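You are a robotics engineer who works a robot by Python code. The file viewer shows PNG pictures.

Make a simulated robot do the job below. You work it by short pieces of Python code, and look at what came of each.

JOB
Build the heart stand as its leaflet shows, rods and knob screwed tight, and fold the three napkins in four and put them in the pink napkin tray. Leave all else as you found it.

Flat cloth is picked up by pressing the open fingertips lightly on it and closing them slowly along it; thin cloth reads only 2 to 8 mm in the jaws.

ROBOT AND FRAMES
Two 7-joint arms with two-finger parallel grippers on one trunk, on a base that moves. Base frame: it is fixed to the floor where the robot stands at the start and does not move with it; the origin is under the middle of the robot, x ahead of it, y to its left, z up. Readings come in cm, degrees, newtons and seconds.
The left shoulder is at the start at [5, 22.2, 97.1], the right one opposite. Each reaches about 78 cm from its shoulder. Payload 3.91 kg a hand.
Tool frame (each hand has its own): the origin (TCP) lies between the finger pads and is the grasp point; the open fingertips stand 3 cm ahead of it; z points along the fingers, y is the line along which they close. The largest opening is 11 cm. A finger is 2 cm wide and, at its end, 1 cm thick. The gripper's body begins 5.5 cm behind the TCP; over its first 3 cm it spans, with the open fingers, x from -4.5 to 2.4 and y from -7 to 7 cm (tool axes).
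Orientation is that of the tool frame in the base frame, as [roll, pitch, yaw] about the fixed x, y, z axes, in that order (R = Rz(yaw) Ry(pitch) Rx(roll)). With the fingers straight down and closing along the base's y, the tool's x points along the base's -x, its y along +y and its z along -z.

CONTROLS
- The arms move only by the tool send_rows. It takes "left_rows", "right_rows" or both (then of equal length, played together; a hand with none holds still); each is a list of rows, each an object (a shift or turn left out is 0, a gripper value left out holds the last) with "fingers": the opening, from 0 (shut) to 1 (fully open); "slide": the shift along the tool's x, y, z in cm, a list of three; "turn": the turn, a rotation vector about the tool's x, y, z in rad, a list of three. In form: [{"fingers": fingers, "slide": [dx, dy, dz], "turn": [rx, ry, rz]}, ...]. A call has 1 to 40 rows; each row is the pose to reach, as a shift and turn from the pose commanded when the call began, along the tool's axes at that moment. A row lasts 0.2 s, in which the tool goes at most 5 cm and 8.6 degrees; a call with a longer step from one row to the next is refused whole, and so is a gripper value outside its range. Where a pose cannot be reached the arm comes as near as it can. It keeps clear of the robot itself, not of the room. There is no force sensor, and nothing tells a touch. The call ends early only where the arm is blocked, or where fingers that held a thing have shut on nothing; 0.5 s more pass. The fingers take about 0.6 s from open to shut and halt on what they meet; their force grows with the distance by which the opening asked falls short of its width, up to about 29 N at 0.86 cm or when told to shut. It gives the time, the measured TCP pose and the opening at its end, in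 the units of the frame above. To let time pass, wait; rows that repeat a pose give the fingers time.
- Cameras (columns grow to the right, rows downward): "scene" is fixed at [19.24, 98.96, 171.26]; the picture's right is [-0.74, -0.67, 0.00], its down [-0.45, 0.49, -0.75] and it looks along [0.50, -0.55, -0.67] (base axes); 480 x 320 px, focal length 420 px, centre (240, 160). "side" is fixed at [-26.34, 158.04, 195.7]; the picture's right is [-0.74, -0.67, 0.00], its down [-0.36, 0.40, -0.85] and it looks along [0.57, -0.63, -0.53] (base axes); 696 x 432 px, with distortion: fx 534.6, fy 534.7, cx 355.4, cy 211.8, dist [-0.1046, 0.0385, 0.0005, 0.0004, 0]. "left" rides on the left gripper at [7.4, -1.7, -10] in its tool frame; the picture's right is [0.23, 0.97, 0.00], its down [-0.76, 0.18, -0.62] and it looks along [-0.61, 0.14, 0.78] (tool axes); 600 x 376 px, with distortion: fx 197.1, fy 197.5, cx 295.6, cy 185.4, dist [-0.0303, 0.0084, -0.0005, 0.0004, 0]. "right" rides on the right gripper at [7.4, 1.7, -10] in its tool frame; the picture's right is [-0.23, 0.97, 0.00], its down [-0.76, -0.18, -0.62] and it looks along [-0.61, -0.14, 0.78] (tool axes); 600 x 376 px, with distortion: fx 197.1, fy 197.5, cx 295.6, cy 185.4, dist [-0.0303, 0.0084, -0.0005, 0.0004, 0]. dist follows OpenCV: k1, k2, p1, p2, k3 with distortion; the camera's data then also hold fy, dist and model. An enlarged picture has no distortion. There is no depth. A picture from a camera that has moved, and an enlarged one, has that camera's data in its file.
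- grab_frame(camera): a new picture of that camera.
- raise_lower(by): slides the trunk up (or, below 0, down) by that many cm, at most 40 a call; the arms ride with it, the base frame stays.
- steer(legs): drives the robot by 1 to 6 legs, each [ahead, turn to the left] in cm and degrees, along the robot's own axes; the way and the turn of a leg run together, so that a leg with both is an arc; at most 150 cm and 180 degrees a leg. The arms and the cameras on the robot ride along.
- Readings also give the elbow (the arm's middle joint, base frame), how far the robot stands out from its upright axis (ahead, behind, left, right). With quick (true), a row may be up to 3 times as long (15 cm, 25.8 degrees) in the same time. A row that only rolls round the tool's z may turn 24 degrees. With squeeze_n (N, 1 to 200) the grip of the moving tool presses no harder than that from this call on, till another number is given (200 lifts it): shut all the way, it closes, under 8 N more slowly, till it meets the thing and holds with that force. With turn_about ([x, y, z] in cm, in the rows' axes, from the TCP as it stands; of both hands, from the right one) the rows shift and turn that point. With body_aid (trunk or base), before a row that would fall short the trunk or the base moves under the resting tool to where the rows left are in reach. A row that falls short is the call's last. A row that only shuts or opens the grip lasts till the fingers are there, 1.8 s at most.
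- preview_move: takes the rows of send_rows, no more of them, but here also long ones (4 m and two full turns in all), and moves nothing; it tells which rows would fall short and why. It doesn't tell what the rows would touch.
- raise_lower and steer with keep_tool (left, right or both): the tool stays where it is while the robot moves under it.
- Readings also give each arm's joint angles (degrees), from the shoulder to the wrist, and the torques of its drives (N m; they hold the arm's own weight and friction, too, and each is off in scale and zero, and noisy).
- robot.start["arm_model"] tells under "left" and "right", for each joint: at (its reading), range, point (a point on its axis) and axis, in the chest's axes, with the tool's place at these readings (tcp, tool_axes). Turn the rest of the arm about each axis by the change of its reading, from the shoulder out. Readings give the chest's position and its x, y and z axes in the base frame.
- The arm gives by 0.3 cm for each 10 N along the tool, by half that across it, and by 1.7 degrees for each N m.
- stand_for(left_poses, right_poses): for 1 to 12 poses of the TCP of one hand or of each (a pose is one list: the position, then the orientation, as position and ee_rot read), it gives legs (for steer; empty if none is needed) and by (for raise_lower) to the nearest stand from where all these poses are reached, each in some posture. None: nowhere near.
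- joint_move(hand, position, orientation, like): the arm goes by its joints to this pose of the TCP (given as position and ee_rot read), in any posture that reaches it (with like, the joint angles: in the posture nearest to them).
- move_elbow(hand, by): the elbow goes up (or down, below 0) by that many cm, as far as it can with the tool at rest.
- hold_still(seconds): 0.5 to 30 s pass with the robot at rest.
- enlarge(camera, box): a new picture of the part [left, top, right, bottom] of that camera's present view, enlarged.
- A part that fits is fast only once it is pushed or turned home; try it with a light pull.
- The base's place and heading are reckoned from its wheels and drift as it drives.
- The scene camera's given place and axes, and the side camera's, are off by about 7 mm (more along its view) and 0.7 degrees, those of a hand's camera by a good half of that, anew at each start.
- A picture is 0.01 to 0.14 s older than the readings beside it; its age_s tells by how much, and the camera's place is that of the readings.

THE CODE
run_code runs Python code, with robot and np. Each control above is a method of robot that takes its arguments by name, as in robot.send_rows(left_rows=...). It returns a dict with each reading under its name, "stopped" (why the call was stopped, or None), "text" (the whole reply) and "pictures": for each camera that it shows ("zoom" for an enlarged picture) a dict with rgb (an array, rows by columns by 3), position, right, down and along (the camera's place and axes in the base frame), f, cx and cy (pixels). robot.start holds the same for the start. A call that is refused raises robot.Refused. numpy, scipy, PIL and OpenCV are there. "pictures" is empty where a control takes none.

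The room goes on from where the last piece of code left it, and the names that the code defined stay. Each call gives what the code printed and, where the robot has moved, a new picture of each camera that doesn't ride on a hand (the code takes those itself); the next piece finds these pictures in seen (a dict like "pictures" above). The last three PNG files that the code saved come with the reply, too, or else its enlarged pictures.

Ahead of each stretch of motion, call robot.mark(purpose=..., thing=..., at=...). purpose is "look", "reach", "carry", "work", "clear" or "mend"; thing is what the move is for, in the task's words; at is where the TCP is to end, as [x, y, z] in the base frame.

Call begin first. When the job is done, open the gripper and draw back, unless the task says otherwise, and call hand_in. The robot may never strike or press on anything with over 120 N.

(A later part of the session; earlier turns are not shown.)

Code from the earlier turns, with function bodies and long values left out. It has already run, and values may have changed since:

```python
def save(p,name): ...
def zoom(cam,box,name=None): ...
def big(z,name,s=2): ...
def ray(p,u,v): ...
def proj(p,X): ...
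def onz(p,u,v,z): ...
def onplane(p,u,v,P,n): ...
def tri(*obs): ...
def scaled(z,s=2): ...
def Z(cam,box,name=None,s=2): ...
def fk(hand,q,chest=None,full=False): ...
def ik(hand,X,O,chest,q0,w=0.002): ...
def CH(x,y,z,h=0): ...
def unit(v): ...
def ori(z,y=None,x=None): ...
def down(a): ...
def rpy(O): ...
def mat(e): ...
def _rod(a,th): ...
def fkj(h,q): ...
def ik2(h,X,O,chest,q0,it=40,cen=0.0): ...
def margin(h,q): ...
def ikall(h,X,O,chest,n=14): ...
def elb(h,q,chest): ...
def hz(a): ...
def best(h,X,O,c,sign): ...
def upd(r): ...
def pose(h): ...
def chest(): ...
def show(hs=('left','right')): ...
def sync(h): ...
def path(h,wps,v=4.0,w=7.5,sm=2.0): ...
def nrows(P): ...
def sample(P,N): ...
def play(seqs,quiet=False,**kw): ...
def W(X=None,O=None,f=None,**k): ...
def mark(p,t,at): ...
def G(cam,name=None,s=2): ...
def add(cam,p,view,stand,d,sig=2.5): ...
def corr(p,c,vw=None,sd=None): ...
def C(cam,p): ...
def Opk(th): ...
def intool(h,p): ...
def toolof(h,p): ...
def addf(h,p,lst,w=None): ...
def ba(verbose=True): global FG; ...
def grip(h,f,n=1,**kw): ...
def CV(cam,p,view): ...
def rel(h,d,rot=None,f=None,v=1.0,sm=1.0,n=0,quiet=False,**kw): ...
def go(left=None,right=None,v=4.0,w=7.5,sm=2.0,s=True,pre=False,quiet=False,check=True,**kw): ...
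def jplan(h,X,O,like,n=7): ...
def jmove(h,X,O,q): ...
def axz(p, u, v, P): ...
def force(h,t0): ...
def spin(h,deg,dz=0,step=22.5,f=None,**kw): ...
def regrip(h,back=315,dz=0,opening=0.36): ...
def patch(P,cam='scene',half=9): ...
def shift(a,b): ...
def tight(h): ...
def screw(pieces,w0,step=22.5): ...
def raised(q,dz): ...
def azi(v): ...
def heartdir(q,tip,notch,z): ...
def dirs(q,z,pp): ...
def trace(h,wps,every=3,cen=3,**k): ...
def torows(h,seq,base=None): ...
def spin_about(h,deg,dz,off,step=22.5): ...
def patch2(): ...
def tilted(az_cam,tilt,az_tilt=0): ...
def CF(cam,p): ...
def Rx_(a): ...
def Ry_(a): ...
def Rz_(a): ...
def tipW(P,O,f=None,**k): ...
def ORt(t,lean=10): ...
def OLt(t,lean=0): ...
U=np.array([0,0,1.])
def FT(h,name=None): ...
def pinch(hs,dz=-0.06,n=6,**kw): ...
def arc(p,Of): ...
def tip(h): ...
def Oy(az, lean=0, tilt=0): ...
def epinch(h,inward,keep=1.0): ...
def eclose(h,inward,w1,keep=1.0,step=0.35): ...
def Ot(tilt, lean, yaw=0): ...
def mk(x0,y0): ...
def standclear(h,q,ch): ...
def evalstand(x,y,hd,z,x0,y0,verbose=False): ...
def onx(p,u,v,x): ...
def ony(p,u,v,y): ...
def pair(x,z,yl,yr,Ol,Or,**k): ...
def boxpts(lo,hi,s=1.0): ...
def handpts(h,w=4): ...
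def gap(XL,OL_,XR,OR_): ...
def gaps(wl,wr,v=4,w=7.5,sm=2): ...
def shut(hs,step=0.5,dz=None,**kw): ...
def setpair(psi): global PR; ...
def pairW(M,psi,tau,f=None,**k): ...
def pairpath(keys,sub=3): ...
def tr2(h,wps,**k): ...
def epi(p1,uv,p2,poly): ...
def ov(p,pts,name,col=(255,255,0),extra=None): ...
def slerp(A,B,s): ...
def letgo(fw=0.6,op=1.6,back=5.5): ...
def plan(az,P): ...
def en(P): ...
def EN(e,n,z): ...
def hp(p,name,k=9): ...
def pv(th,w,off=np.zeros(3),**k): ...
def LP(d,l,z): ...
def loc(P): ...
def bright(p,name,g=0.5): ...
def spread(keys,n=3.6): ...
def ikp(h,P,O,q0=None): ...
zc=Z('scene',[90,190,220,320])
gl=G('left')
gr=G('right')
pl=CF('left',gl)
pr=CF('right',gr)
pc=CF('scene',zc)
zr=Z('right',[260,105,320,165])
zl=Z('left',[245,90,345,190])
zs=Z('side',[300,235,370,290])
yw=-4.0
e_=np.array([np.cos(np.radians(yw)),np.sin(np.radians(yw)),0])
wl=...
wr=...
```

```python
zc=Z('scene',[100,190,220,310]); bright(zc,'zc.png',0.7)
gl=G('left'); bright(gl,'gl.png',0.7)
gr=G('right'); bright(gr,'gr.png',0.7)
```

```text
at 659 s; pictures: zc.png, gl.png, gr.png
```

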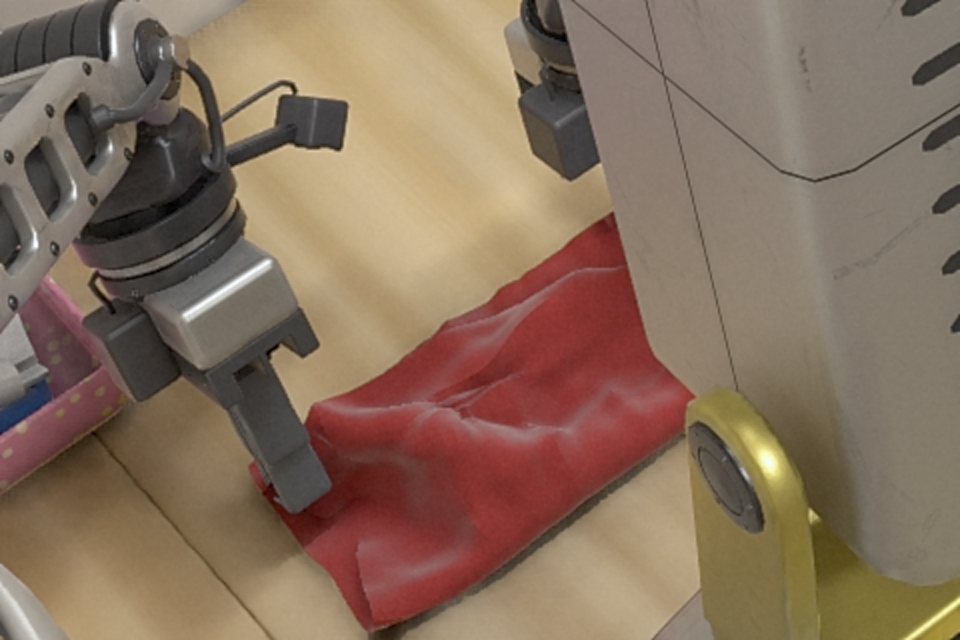

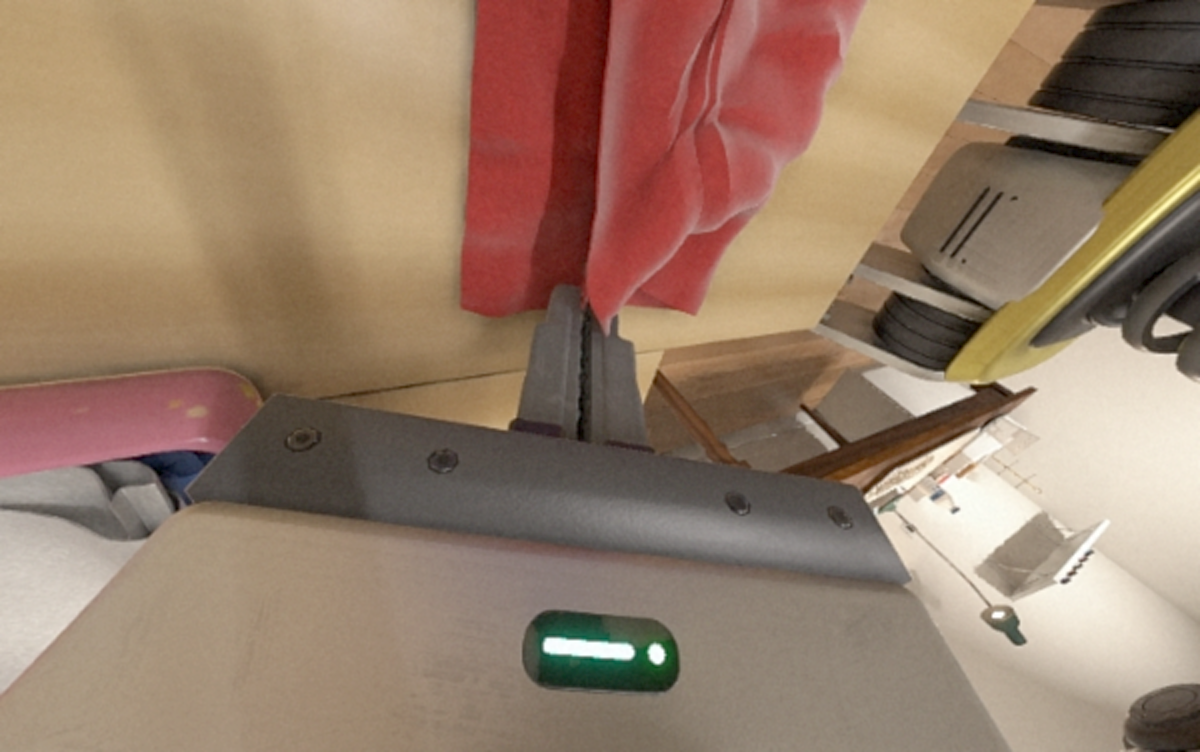

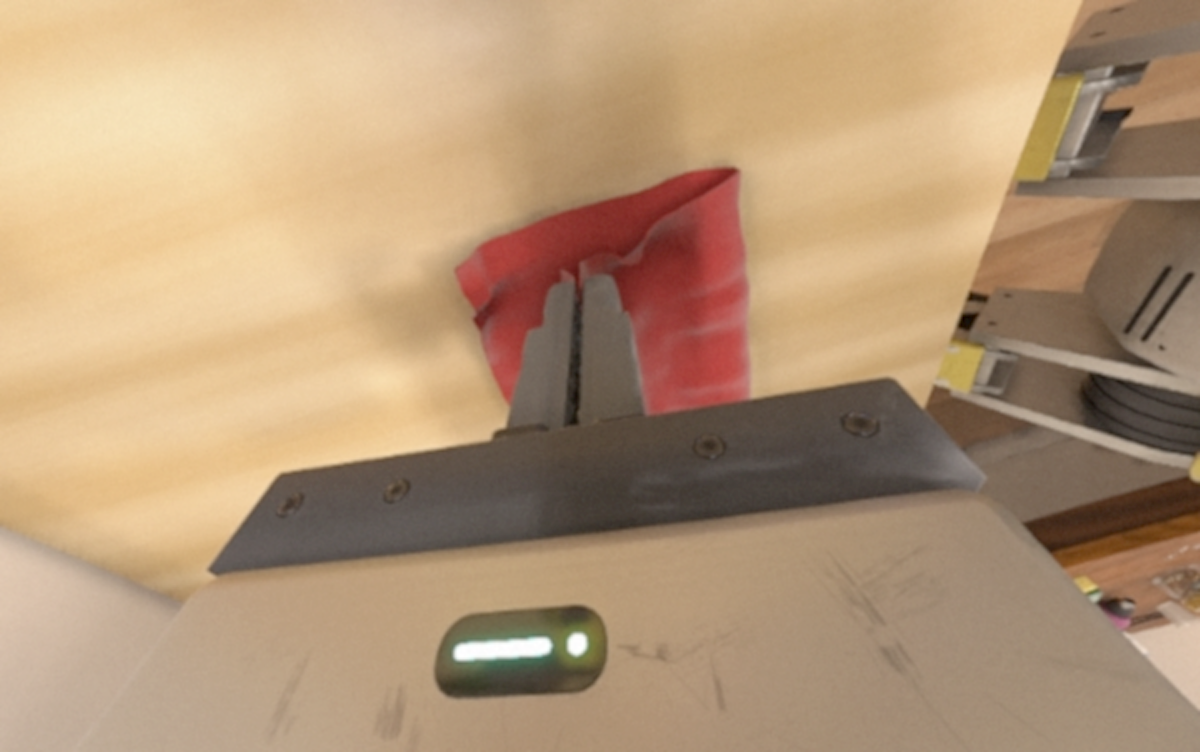

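```python
pl=CF('left',gl); pr=CF('right',gr); pc=CF('scene',zc)
print('hem L',[onz(pl,*uv,80.6) for uv in [(461,307),(466,220),(470,100),(477,0)]])
print('hem R',[onz(pr,*uv,80.6) for uv in [(455,270),(478,325),(510,400)]])
print('crease R',[onz(pr,*uv,81.0) for uv in [(738,168),(745,250),(750,398)]])
print('crease L',[onz(pl,*uv,81.0) for uv in [(697,315),(730,250),(800,155),(865,0)]])
print('crease scene',[onz(pc,*uv,80.8) for uv in [(372,632),(480,580),(600,490),(685,435)]])
top=[(312,405),(345,392),(385,372),(420,345),(445,325),(490,315),(540,292),(575,270),(625,266)]
for uv in [(590,290),(596,220),(600,150),(606,70),(611,0)]: print('top',uv,epi(pl,uv,pc,top))
print(tip('left'),tip('right'))
zs=Z('side',[300,235,370,290]); bright(zs,'zs.png',0.7)
zr=Z('right',[220,70,380,190]); bright(zr,'zr.png',0.7)
```

```text
hem L [array([79.27, 75.85, 80.6 ]), array([78.99, 72.58, 80.6 ]), array([78.8 , 69.25, 80.6 ]), array([78.59, 67.16, 80.6 ])]
hem R [array([77.04, 53.58, 80.6 ]), array([77.32, 56.07, 80.6 ]), array([77.79, 60.41, 80.6 ])]
crease R [array([65.9 , 53.48, 81.  ]), array([65.83, 56.72, 81.  ]), array([66.01, 65.32, 81.  ])]
crease L [array([67.44, 77.46, 81.  ]), array([67.  , 73.87, 81.  ]), array([65.17, 69.64, 81.  ]), array([65.46, 64.76, 81.  ])]
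crease scene [array([68.2, 77.2, 80.8]), array([66.65, 72.47, 80.8 ]), array([66.09, 65.9 , 80.8 ]), array([65.32, 61.3 , 80.8 ])]
top (590, 290) (array([76.54, 72.84, 85.  ]), np.float64(0.0), array([320., 402.]))
top (596, 220) (array([76.4 , 71.07, 84.41]), np.float64(0.01), array([356., 386.]))
top (600, 150) (array([76.37, 69.49, 83.94]), np.float64(0.02), array([386., 371.]))
top (606, 70) (array([76.47, 67.89, 83.77]), np.float64(0.01), array([413., 351.]))
top (611, 0) (array([76.55, 66.74, 83.65]), np.float64(0.01), array([431., 336.]))
[75.05 75.67 82.12] [72.73 55.92 82.25]
at 659 s; pictures: zs.png, zr.png
```

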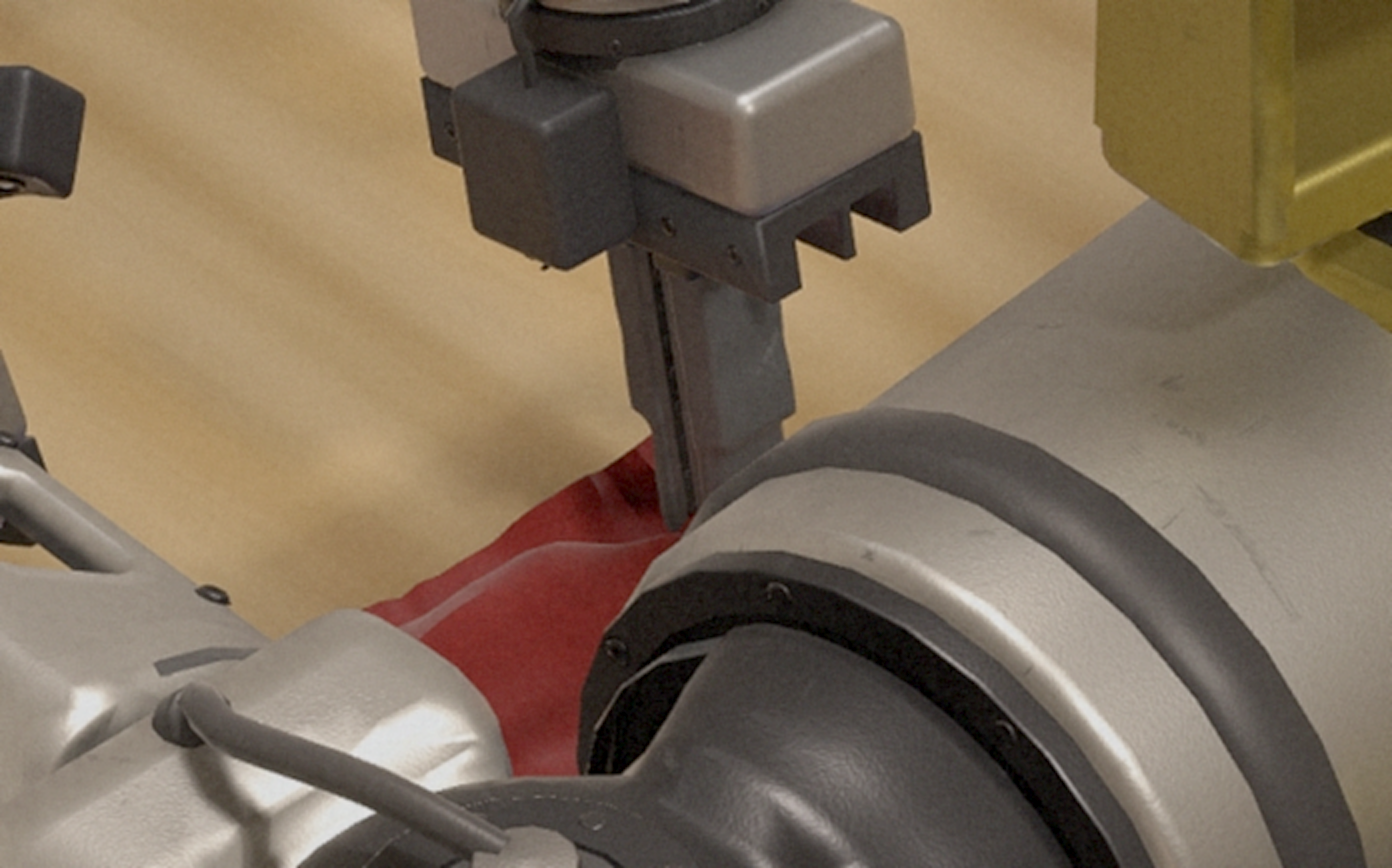

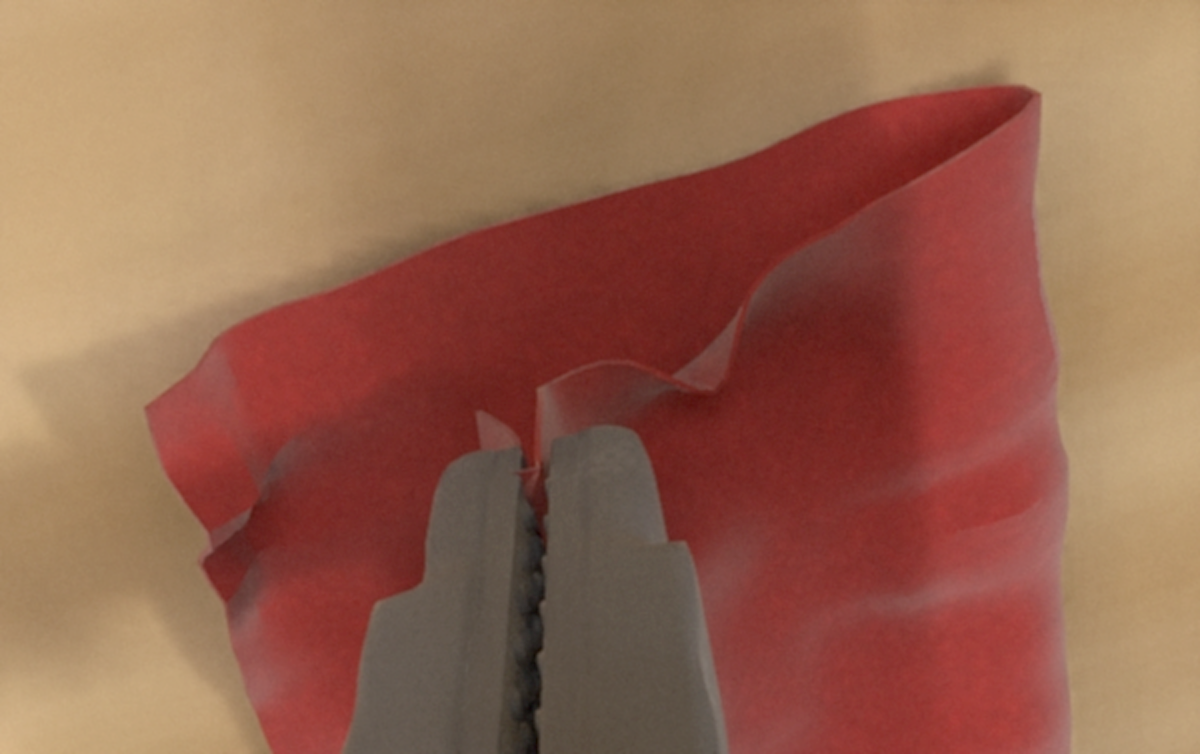

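```python
yw=-5.5
e_=np.array([np.cos(np.radians(yw)),np.sin(np.radians(yw)),0]); n_=np.array([-e_[1],e_[0],0])
OLr=Ot(-28,0,yw); ORr=Ot(-10,0,yw)
PL=np.array([75.3,75.8,81.15]); PRr=np.array([72.0,55.45,81.1])
wl=[tipW(PL,OLr,0,n=3),tipW(PL+0.01*U,OLr,0,n=1),tipW(PL+0.9*e_+0.3*U,OLr,1.7/11,n=3),tipW(PL+3.0*e_+0.55*U,OLr,1.7/11,n=3)]
wr=[tipW(PRr,ORr,0,n=3),tipW(PRr+0.01*U,ORr,0,n=1),tipW(PRr+0.9*e_+0.15*U,ORr,1.9/11,n=3),tipW(PRr+1.7*e_+0.3*U,ORr,3.2/11,n=3)]
mark('work','fold the red napkin in half',list(PL-3*OLr[:,2]))
r=go(left=wl,right=wr,sm=0.5)
```

```text
left [79.67, 75.29, 84.38] [152.0, 0.1, -95.5] w 1.65 q [80.1, -19.7, -122.6, 13.6, -52.4, 100.0, -66.6] tq [15.18, 0.03, 0.54, -3.44, 0.12, 0.4, -0.04] elb [63.3, 86.6, 108.1]
right [74.1, 55.22, 84.35] [169.8, 0.1, -95.7] w 3.18 q [97.7, 43.7, -121.4, 99.7, 101.1, -68.3, -31.2] tq [10.85, -2.09, 5.76, -0.38, 0.22, -0.18, -0.03] elb [61.7, 34.3, 115.9]
t 661.8 stopped None base [32.07, 74.83, 2.7] chest [32.03, 74.39, 113.89]
left err [-0.02 -0.09  0.03] [ 0.1  -0.01 -0.  ]
right err [-0.11 -0.02 -0.  ] [ 0.12  0.19 -0.2 ]
at 662 s; pictures: scene, side
```

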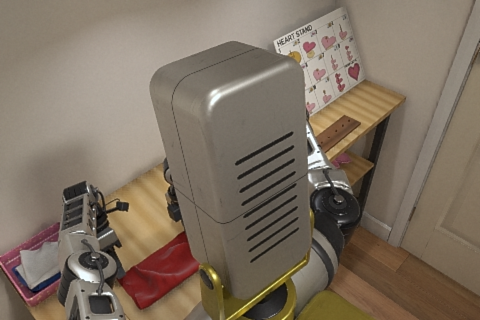

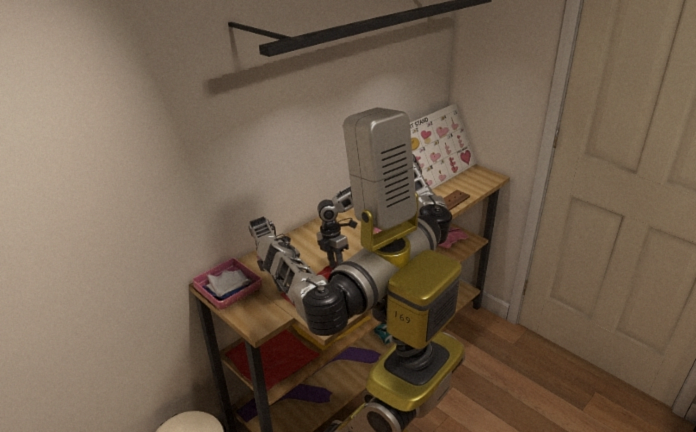

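```python
zc=Z('scene',[100,190,220,310]); bright(zc,'zc.png',0.7)
gl=G('left'); bright(gl,'gl.png',0.7)
gr=G('right'); bright(gr,'gr.png',0.7)
```

```text
at 662 s; pictures: zc.png, gl.png, gr.png
```

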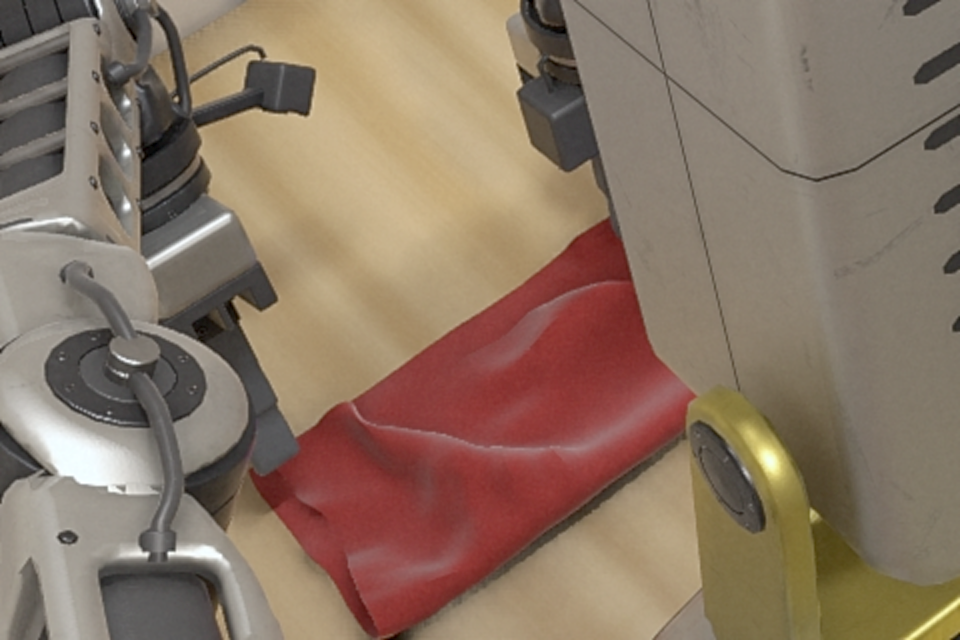

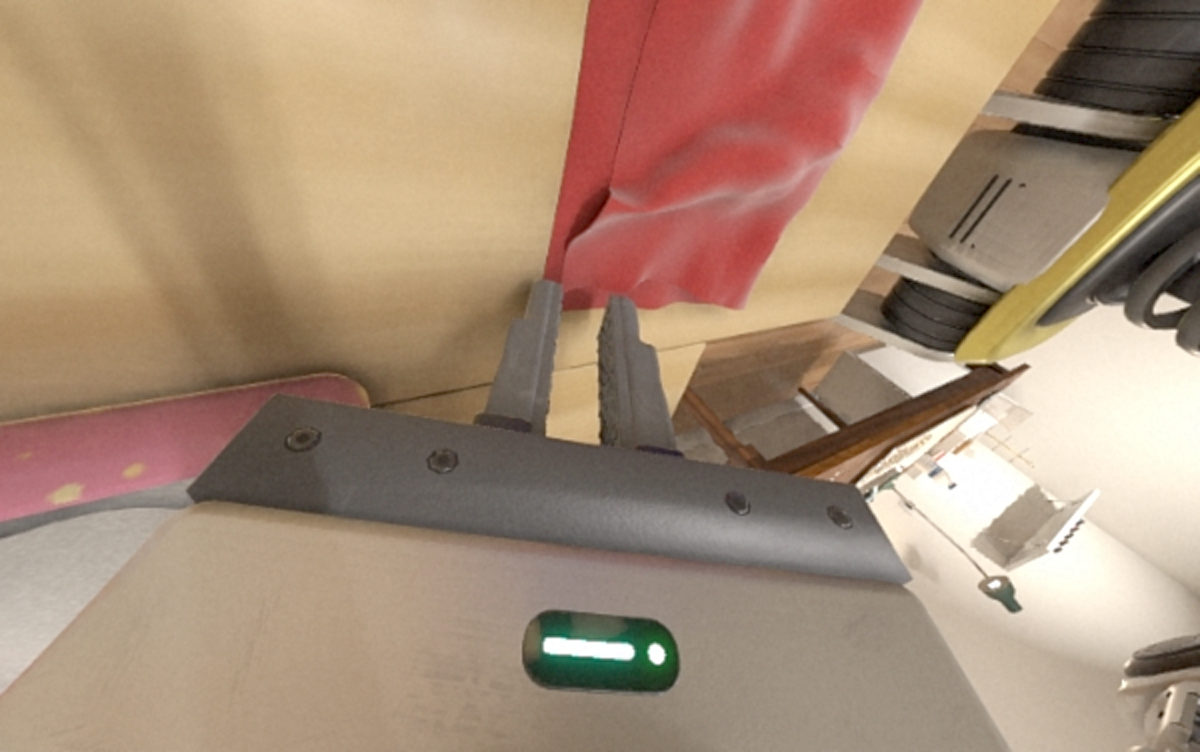

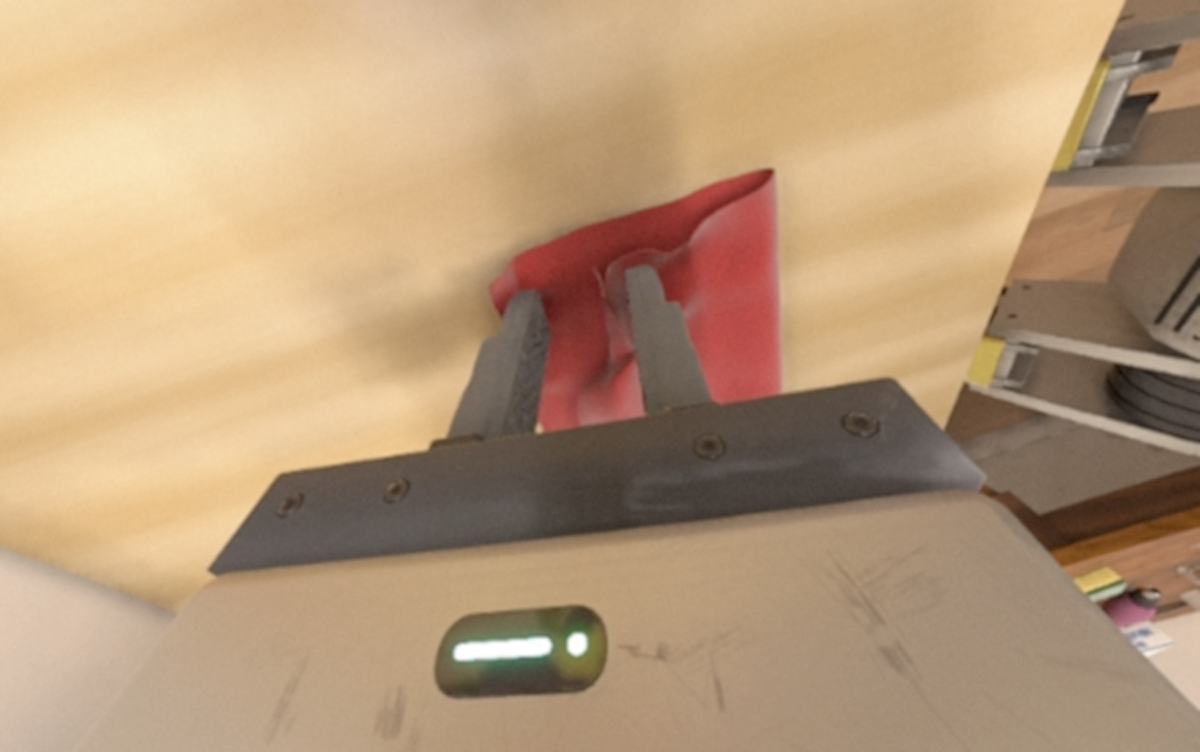

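```python
zr=Z('right',[235,95,365,220]); bright(zr,'zr.png',0.7)
zs=Z('side',[310,245,360,285]); bright(zs,'zs.png',0.7)
zl=Z('left',[250,60,400,170]); bright(zl,'zl.png',0.7)
```

```text
at 662 s; pictures: zr.png, zs.png, zl.png
```

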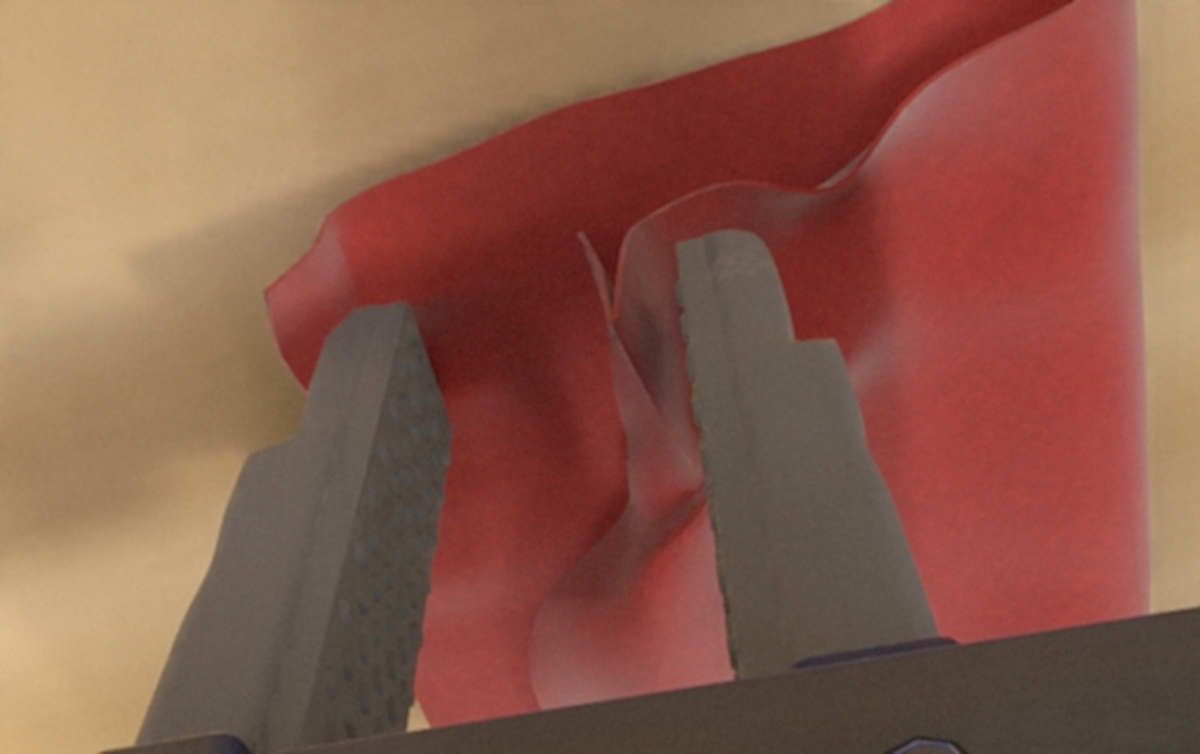

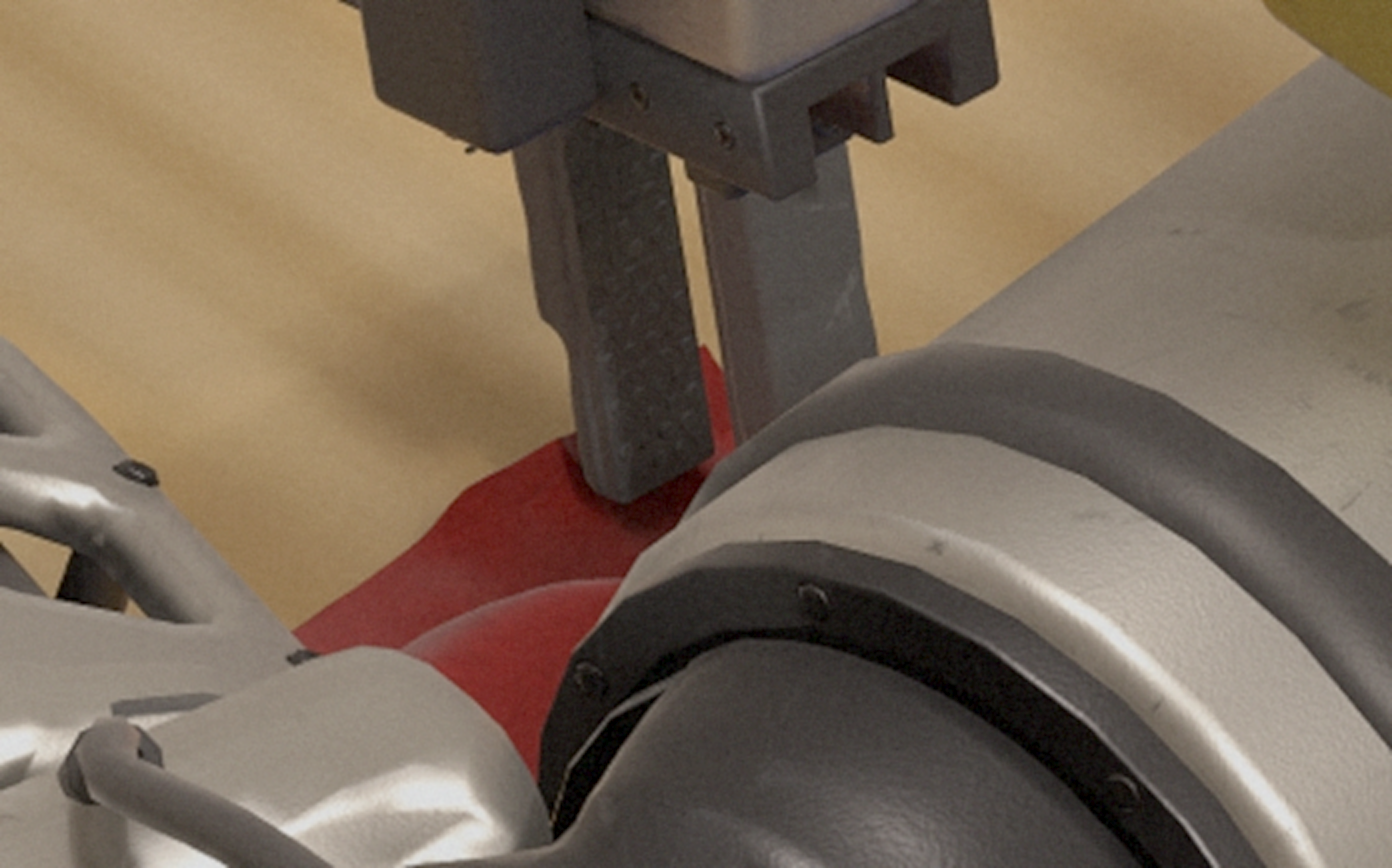

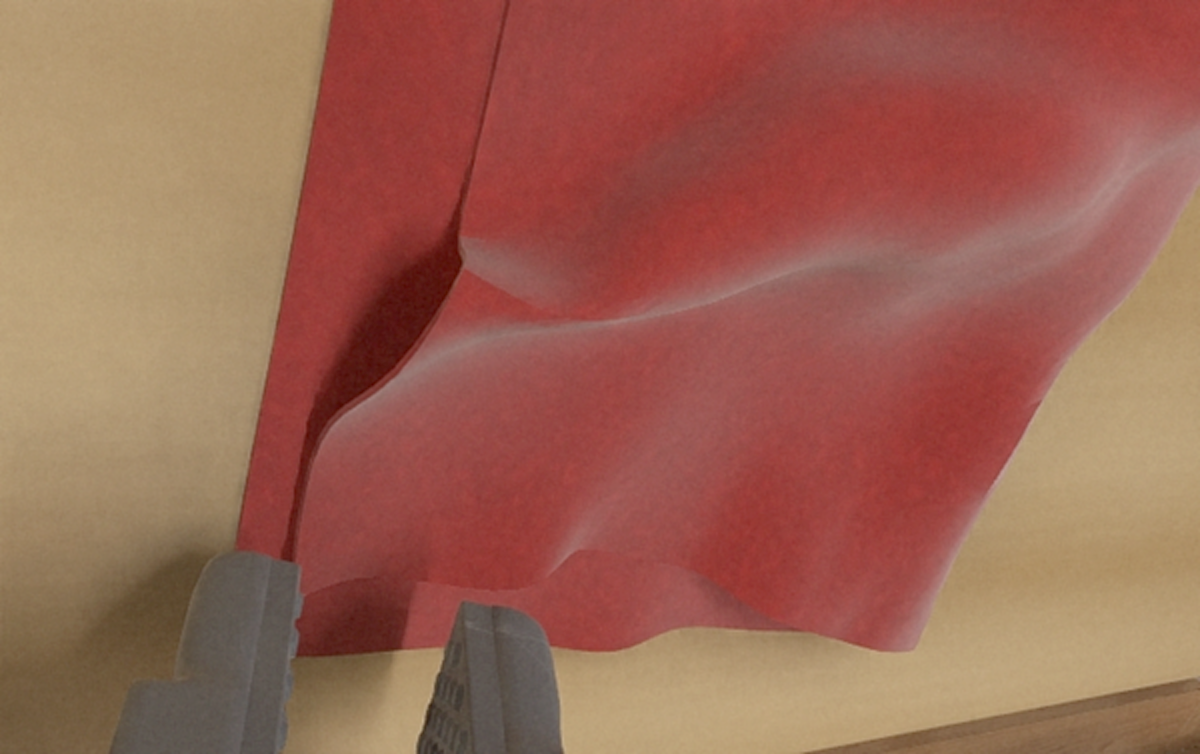

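```python
pr=CF('right',zr)
for uv in [(580,233),(615,325),(625,235),(720,183),(820,188),(660,410),(700,470),(630,500),(535,620),(540,710)]:
    print(uv,[onz(pr,*uv,z) for z in (80.7,81.5,82.3)])
X,O=pose('right'); print(tip('right'), tip('right')+1.6*O[:,1], tip('right')-1.6*O[:,1])
pl=CF('left',gl)
print('hem',[onz(pl,*uv,80.5) for uv in [(545,278),(562,180),(577,80),(589,0)]])
print('top',[onz(pl,*uv,80.8) for uv in [(562,300),(565,250),(613,165),(635,80),(657,0)]])
```

```text
(580, 233) [array([72.8 , 54.32, 80.7 ]), array([72.83, 53.97, 81.5 ]), array([72.86, 53.62, 82.3 ])]
(615, 325) [array([72.76, 55.71, 80.7 ]), array([72.8 , 55.28, 81.5 ]), array([72.83, 54.86, 82.3 ])]
(625, 235) [array([72.27, 54.57, 80.7 ]), array([72.33, 54.21, 81.5 ]), array([72.39, 53.84, 82.3 ])]
(720, 183) [array([70.94, 54.39, 80.7 ]), array([71.08, 54.03, 81.5 ]), array([71.21, 53.68, 82.3 ])]
(820, 188) [array([69.73, 54.95, 80.7 ]), array([69.93, 54.56, 81.5 ]), array([70.14, 54.18, 82.3 ])]
(660, 410) [array([72.56, 57.22, 80.7 ]), array([72.61, 56.71, 81.5 ]), array([72.65, 56.19, 82.3 ])]
(700, 470) [array([72.29, 58.45, 80.7 ]), array([72.35, 57.86, 81.5 ]), array([72.41, 57.28, 82.3 ])]
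(630, 500) [array([73.41, 58.51, 80.7 ]), array([73.4 , 57.92, 81.5 ]), array([73.4 , 57.33, 82.3 ])]
(535, 620) [array([75.46, 60.04, 80.7 ]), array([75.34, 59.36, 81.5 ]), array([75.22, 58.69, 82.3 ])]
(540, 710) [array([76.05, 61.91, 80.7 ]), array([75.89, 61.13, 81.5 ]), array([75.74, 60.35, 82.3 ])]
[73.57 55.28 81.4 ] [72.   55.43 81.68] [75.14 55.12 81.11]
hem [array([79.33, 74.47, 80.5 ]), array([79.03, 70.9 , 80.5 ]), array([78.87, 68.17, 80.5 ]), array([78.78, 66.44, 80.5 ])]
top [array([78.65, 75.37, 80.8 ]), array([78.77, 73.23, 80.8 ]), array([77.37, 70.32, 80.8 ]), array([77.12, 67.95, 80.8 ]), array([76.89, 66.13, 80.8 ])]
at 662 s; pictures: none, as the robot has not moved
```

```python
O0=Ot(0,0,yw); O20=Ot(20,0,yw)
wr=[tipW([73.2,55.5,81.15],Ot(-3,0,yw),2.3/11,n=2),tipW([72.75,55.6,81.0],O0,1.3/11,n=2),tipW([72.65,55.6,81.01],O0,0,n=1),tipW([72.65,55.6,81.0],O0,0,n=2)]
wl=[tipW([77.5,75.6,84.0],Ot(-20,0,yw),n=3),tipW([74,76,86.5],Ot(-5,0,yw+10),n=4)]
mark('mend','standing corner of the red napkin',[72.65,55.6,84.0])
r=go(left=wl,right=wr,sm=0.3)
zr=Z('right',[235,95,365,220]); bright(zr,'zr.png',0.7)
```

```text
left [74.3, 76.05, 89.53] [175.0, -0.1, -85.2] w 1.65 q [108.0, 4.7, -123.9, 86.6, -61.8, 62.2, -20.3] tq [13.62, 1.49, 3.56, -3.84, -0.04, 0.1, -0.09] elb [64.5, 99.1, 121.9]
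right [72.73, 55.55, 84.02] [179.8, -0.2, -95.4] w 0.21 q [101.0, 46.1, -125.6, 111.1, 87.5, -61.8, -18.5] tq [10.19, -2.23, 5.3, 0.25, 0.05, -0.05, 0.01] elb [60.8, 33.3, 116.8]
t 664.0 stopped None base [32.07, 74.83, 2.7] chest [32.04, 74.39, 113.78]
left err [0.04 0.03 0.04] [-0.1  -0.01  0.3 ]
right err [ 0.08 -0.05  0.02] [-0.18  0.22  0.1 ]
at 664 s; pictures: scene, side, zr.png
```

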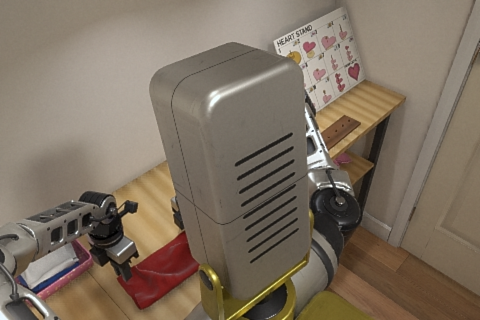

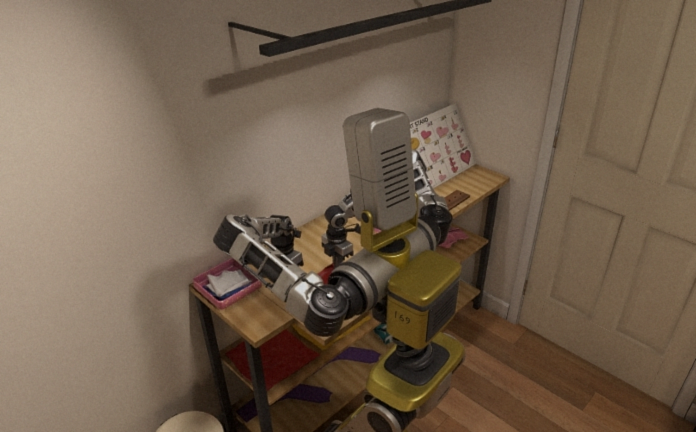

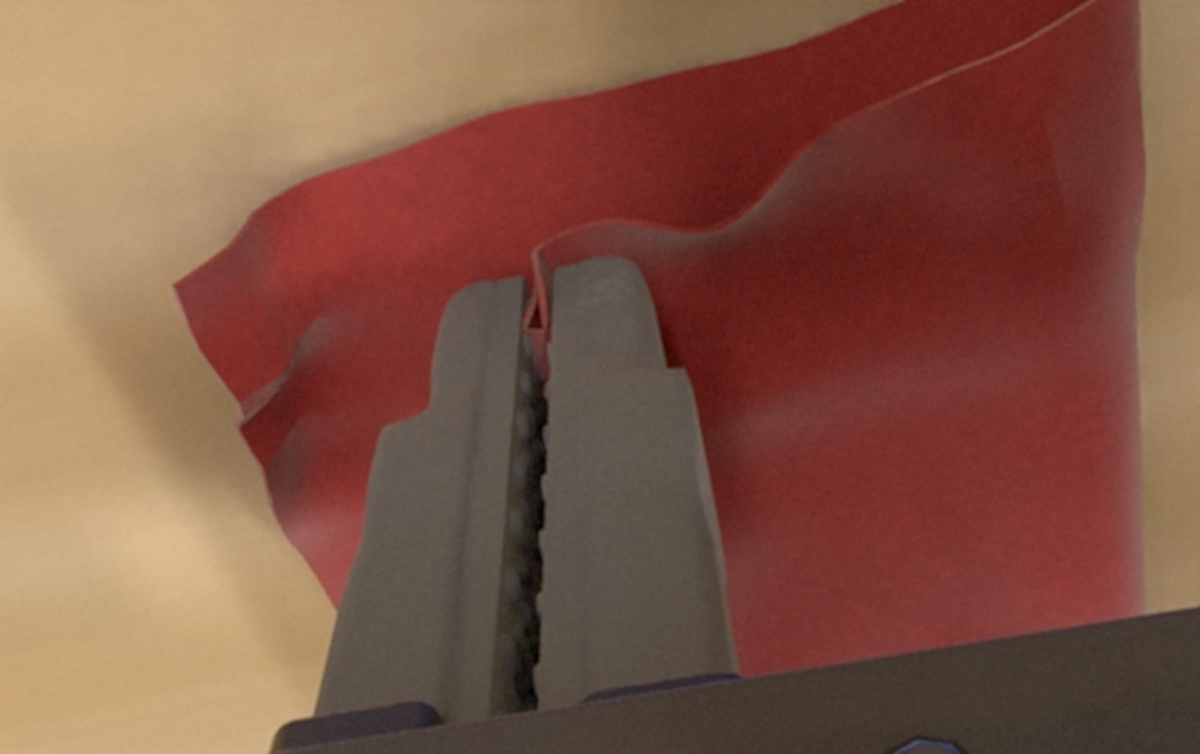

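```python
wr=[tipW([72.55,55.5,82.4],Ot(8,0,yw),0,n=2),tipW([72.3,55.3,83.2],O20,0,n=2.5),tipW([72.3,55.3,83.21],O20,0,n=0.5),tipW([73.0,55.25,83.45],O20,1.8/11,n=2),tipW([73.9,55.2,83.8],O20,4.0/11,n=3)]
tr2('right',wr)
mark('mend','standing corner of the red napkin',[72.9,55.3,86.6])
r=go(right=wr,sm=0.5)
```

```text
right stand clearance 9.5 end q [  92.   55. -114.  126.   57.  -70.   -2.] 0.0
right [72.85, 55.33, 86.59] [-159.5, 0.0, -95.6] w 4.05 q [101.0, 52.3, -124.1, 126.7, 57.4, -65.0, 2.5] tq [8.78, -2.03, 5.66, 0.85, -0.2, -0.06, -0.12] elb [58.6, 30.9, 116.5]
t 666.5 stopped None base [32.07, 74.83, 2.7] chest [32.04, 74.39, 113.88]
right err [-0.03  0.03 -0.03] [-0.05 -0.5  -0.1 ]
at 667 s; pictures: scene, side
```

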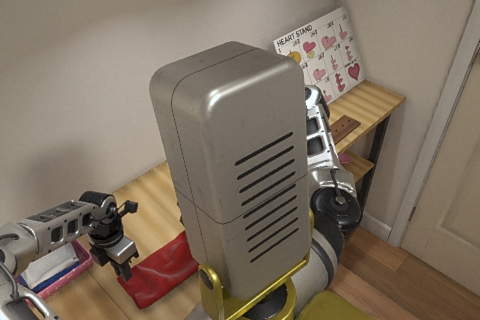

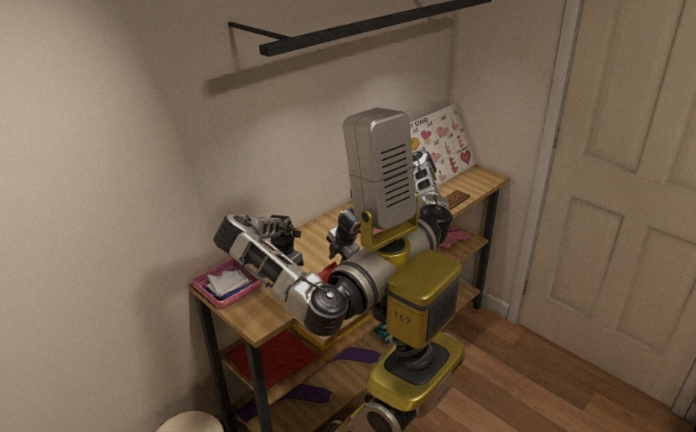

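```python
zr=Z('right',[215,85,375,215]); bright(zr,'zr.png',0.7)
zc=Z('scene',[100,190,220,310]); bright(zc,'zc.png',0.7)
```

```text
at 667 s; pictures: zr.png, zc.png
```

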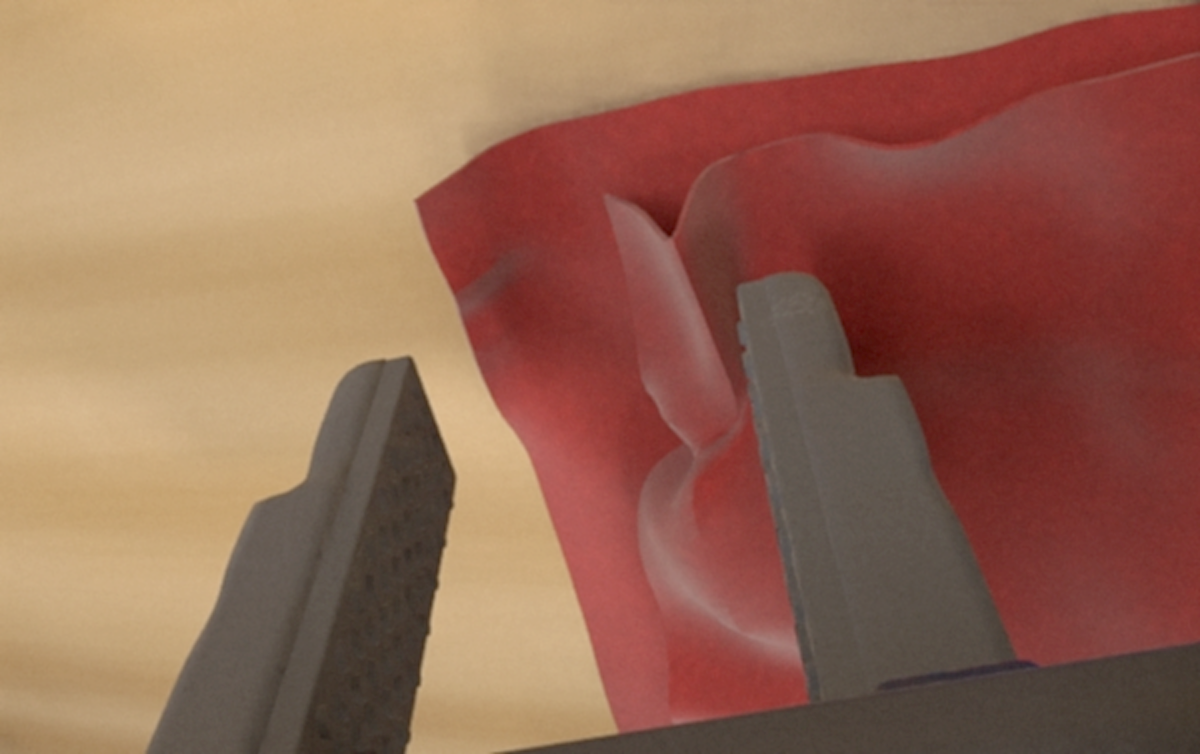

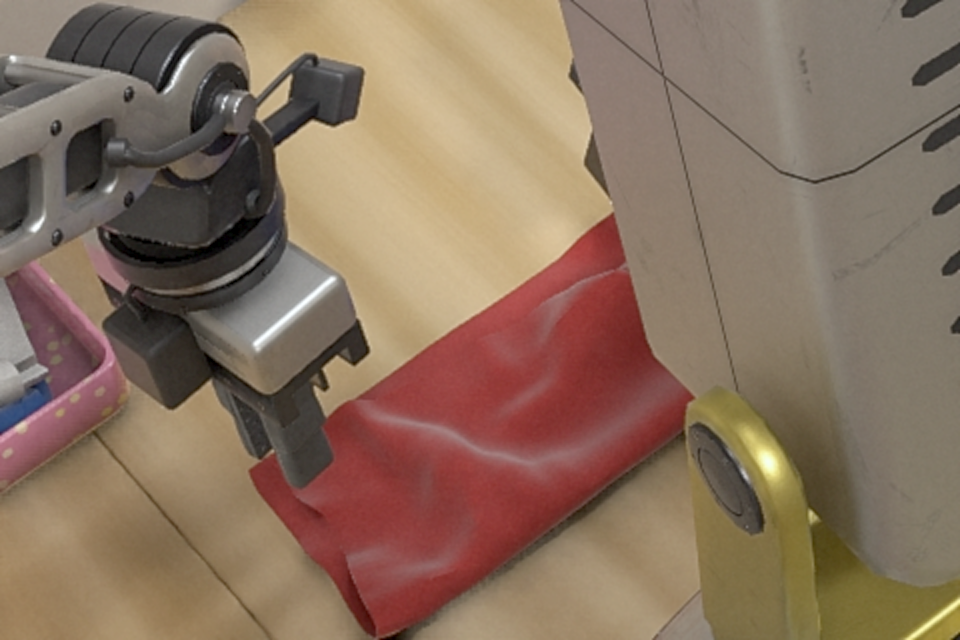

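```python
pr=CF('right',zr); pc=CF('scene',zc)
for uv in [(416,200),(605,193),(672,237),(705,170),(740,155),(820,133),(735,410),(645,385),(695,450),(640,510),(670,715),(620,730),(530,460)]:
    print(uv,[onz(pr,*uv,z) for z in (80.7,81.5,82.3)])
zs=Z('side',[310,245,360,285]); bright(zs,'zs.png',0.7)
gr=G('right'); bright(gr,'gr.png',0.7)
gl=G('left'); bright(gl,'gl.png',0.7)
```

```text
(416, 200) [array([77.54, 53.32, 80.7 ]), array([76.96, 53.08, 81.5 ]), array([76.39, 52.84, 82.3 ])]
(605, 193) [array([74.38, 53.79, 80.7 ]), array([73.97, 53.52, 81.5 ]), array([73.57, 53.25, 82.3 ])]
(672, 237) [array([73.56, 54.61, 80.7 ]), array([73.2 , 54.29, 81.5 ]), array([72.84, 53.98, 82.3 ])]
(705, 170) [array([72.8 , 53.74, 80.7 ]), array([72.48, 53.48, 81.5 ]), array([72.16, 53.21, 82.3 ])]
(740, 155) [array([72.26, 53.63, 80.7 ]), array([71.97, 53.37, 81.5 ]), array([71.68, 53.11, 82.3 ])]
(820, 133) [array([71.13, 53.56, 80.7 ]), array([70.9, 53.3, 81.5]), array([70.67, 53.05, 82.3 ])]
(735, 410) [array([73.35, 57.6 , 80.7 ]), array([73.01, 57.12, 81.5 ]), array([72.66, 56.65, 82.3 ])]
(645, 385) [array([74.75, 56.98, 80.7 ]), array([74.33, 56.54, 81.5 ]), array([73.9, 56.1, 82.3])]
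(695, 450) [array([74.25, 58.29, 80.7 ]), array([73.85, 57.78, 81.5 ]), array([73.45, 57.27, 82.3 ])]
(640, 510) [array([75.65, 59.47, 80.7 ]), array([75.17, 58.89, 81.5 ]), array([74.7 , 58.32, 82.3 ])]
(670, 715) [array([76.66, 64.78, 80.7 ]), array([76.14, 63.92, 81.5 ]), array([75.61, 63.06, 82.3 ])]
(620, 730) [array([78.02, 65.32, 80.7 ]), array([77.42, 64.43, 81.5 ]), array([76.82, 63.54, 82.3 ])]
(530, 460) [array([77.45, 58.24, 80.7 ]), array([76.88, 57.73, 81.5 ]), array([76.31, 57.22, 82.3 ])]
at 667 s; pictures: zs.png, gr.png, gl.png
```

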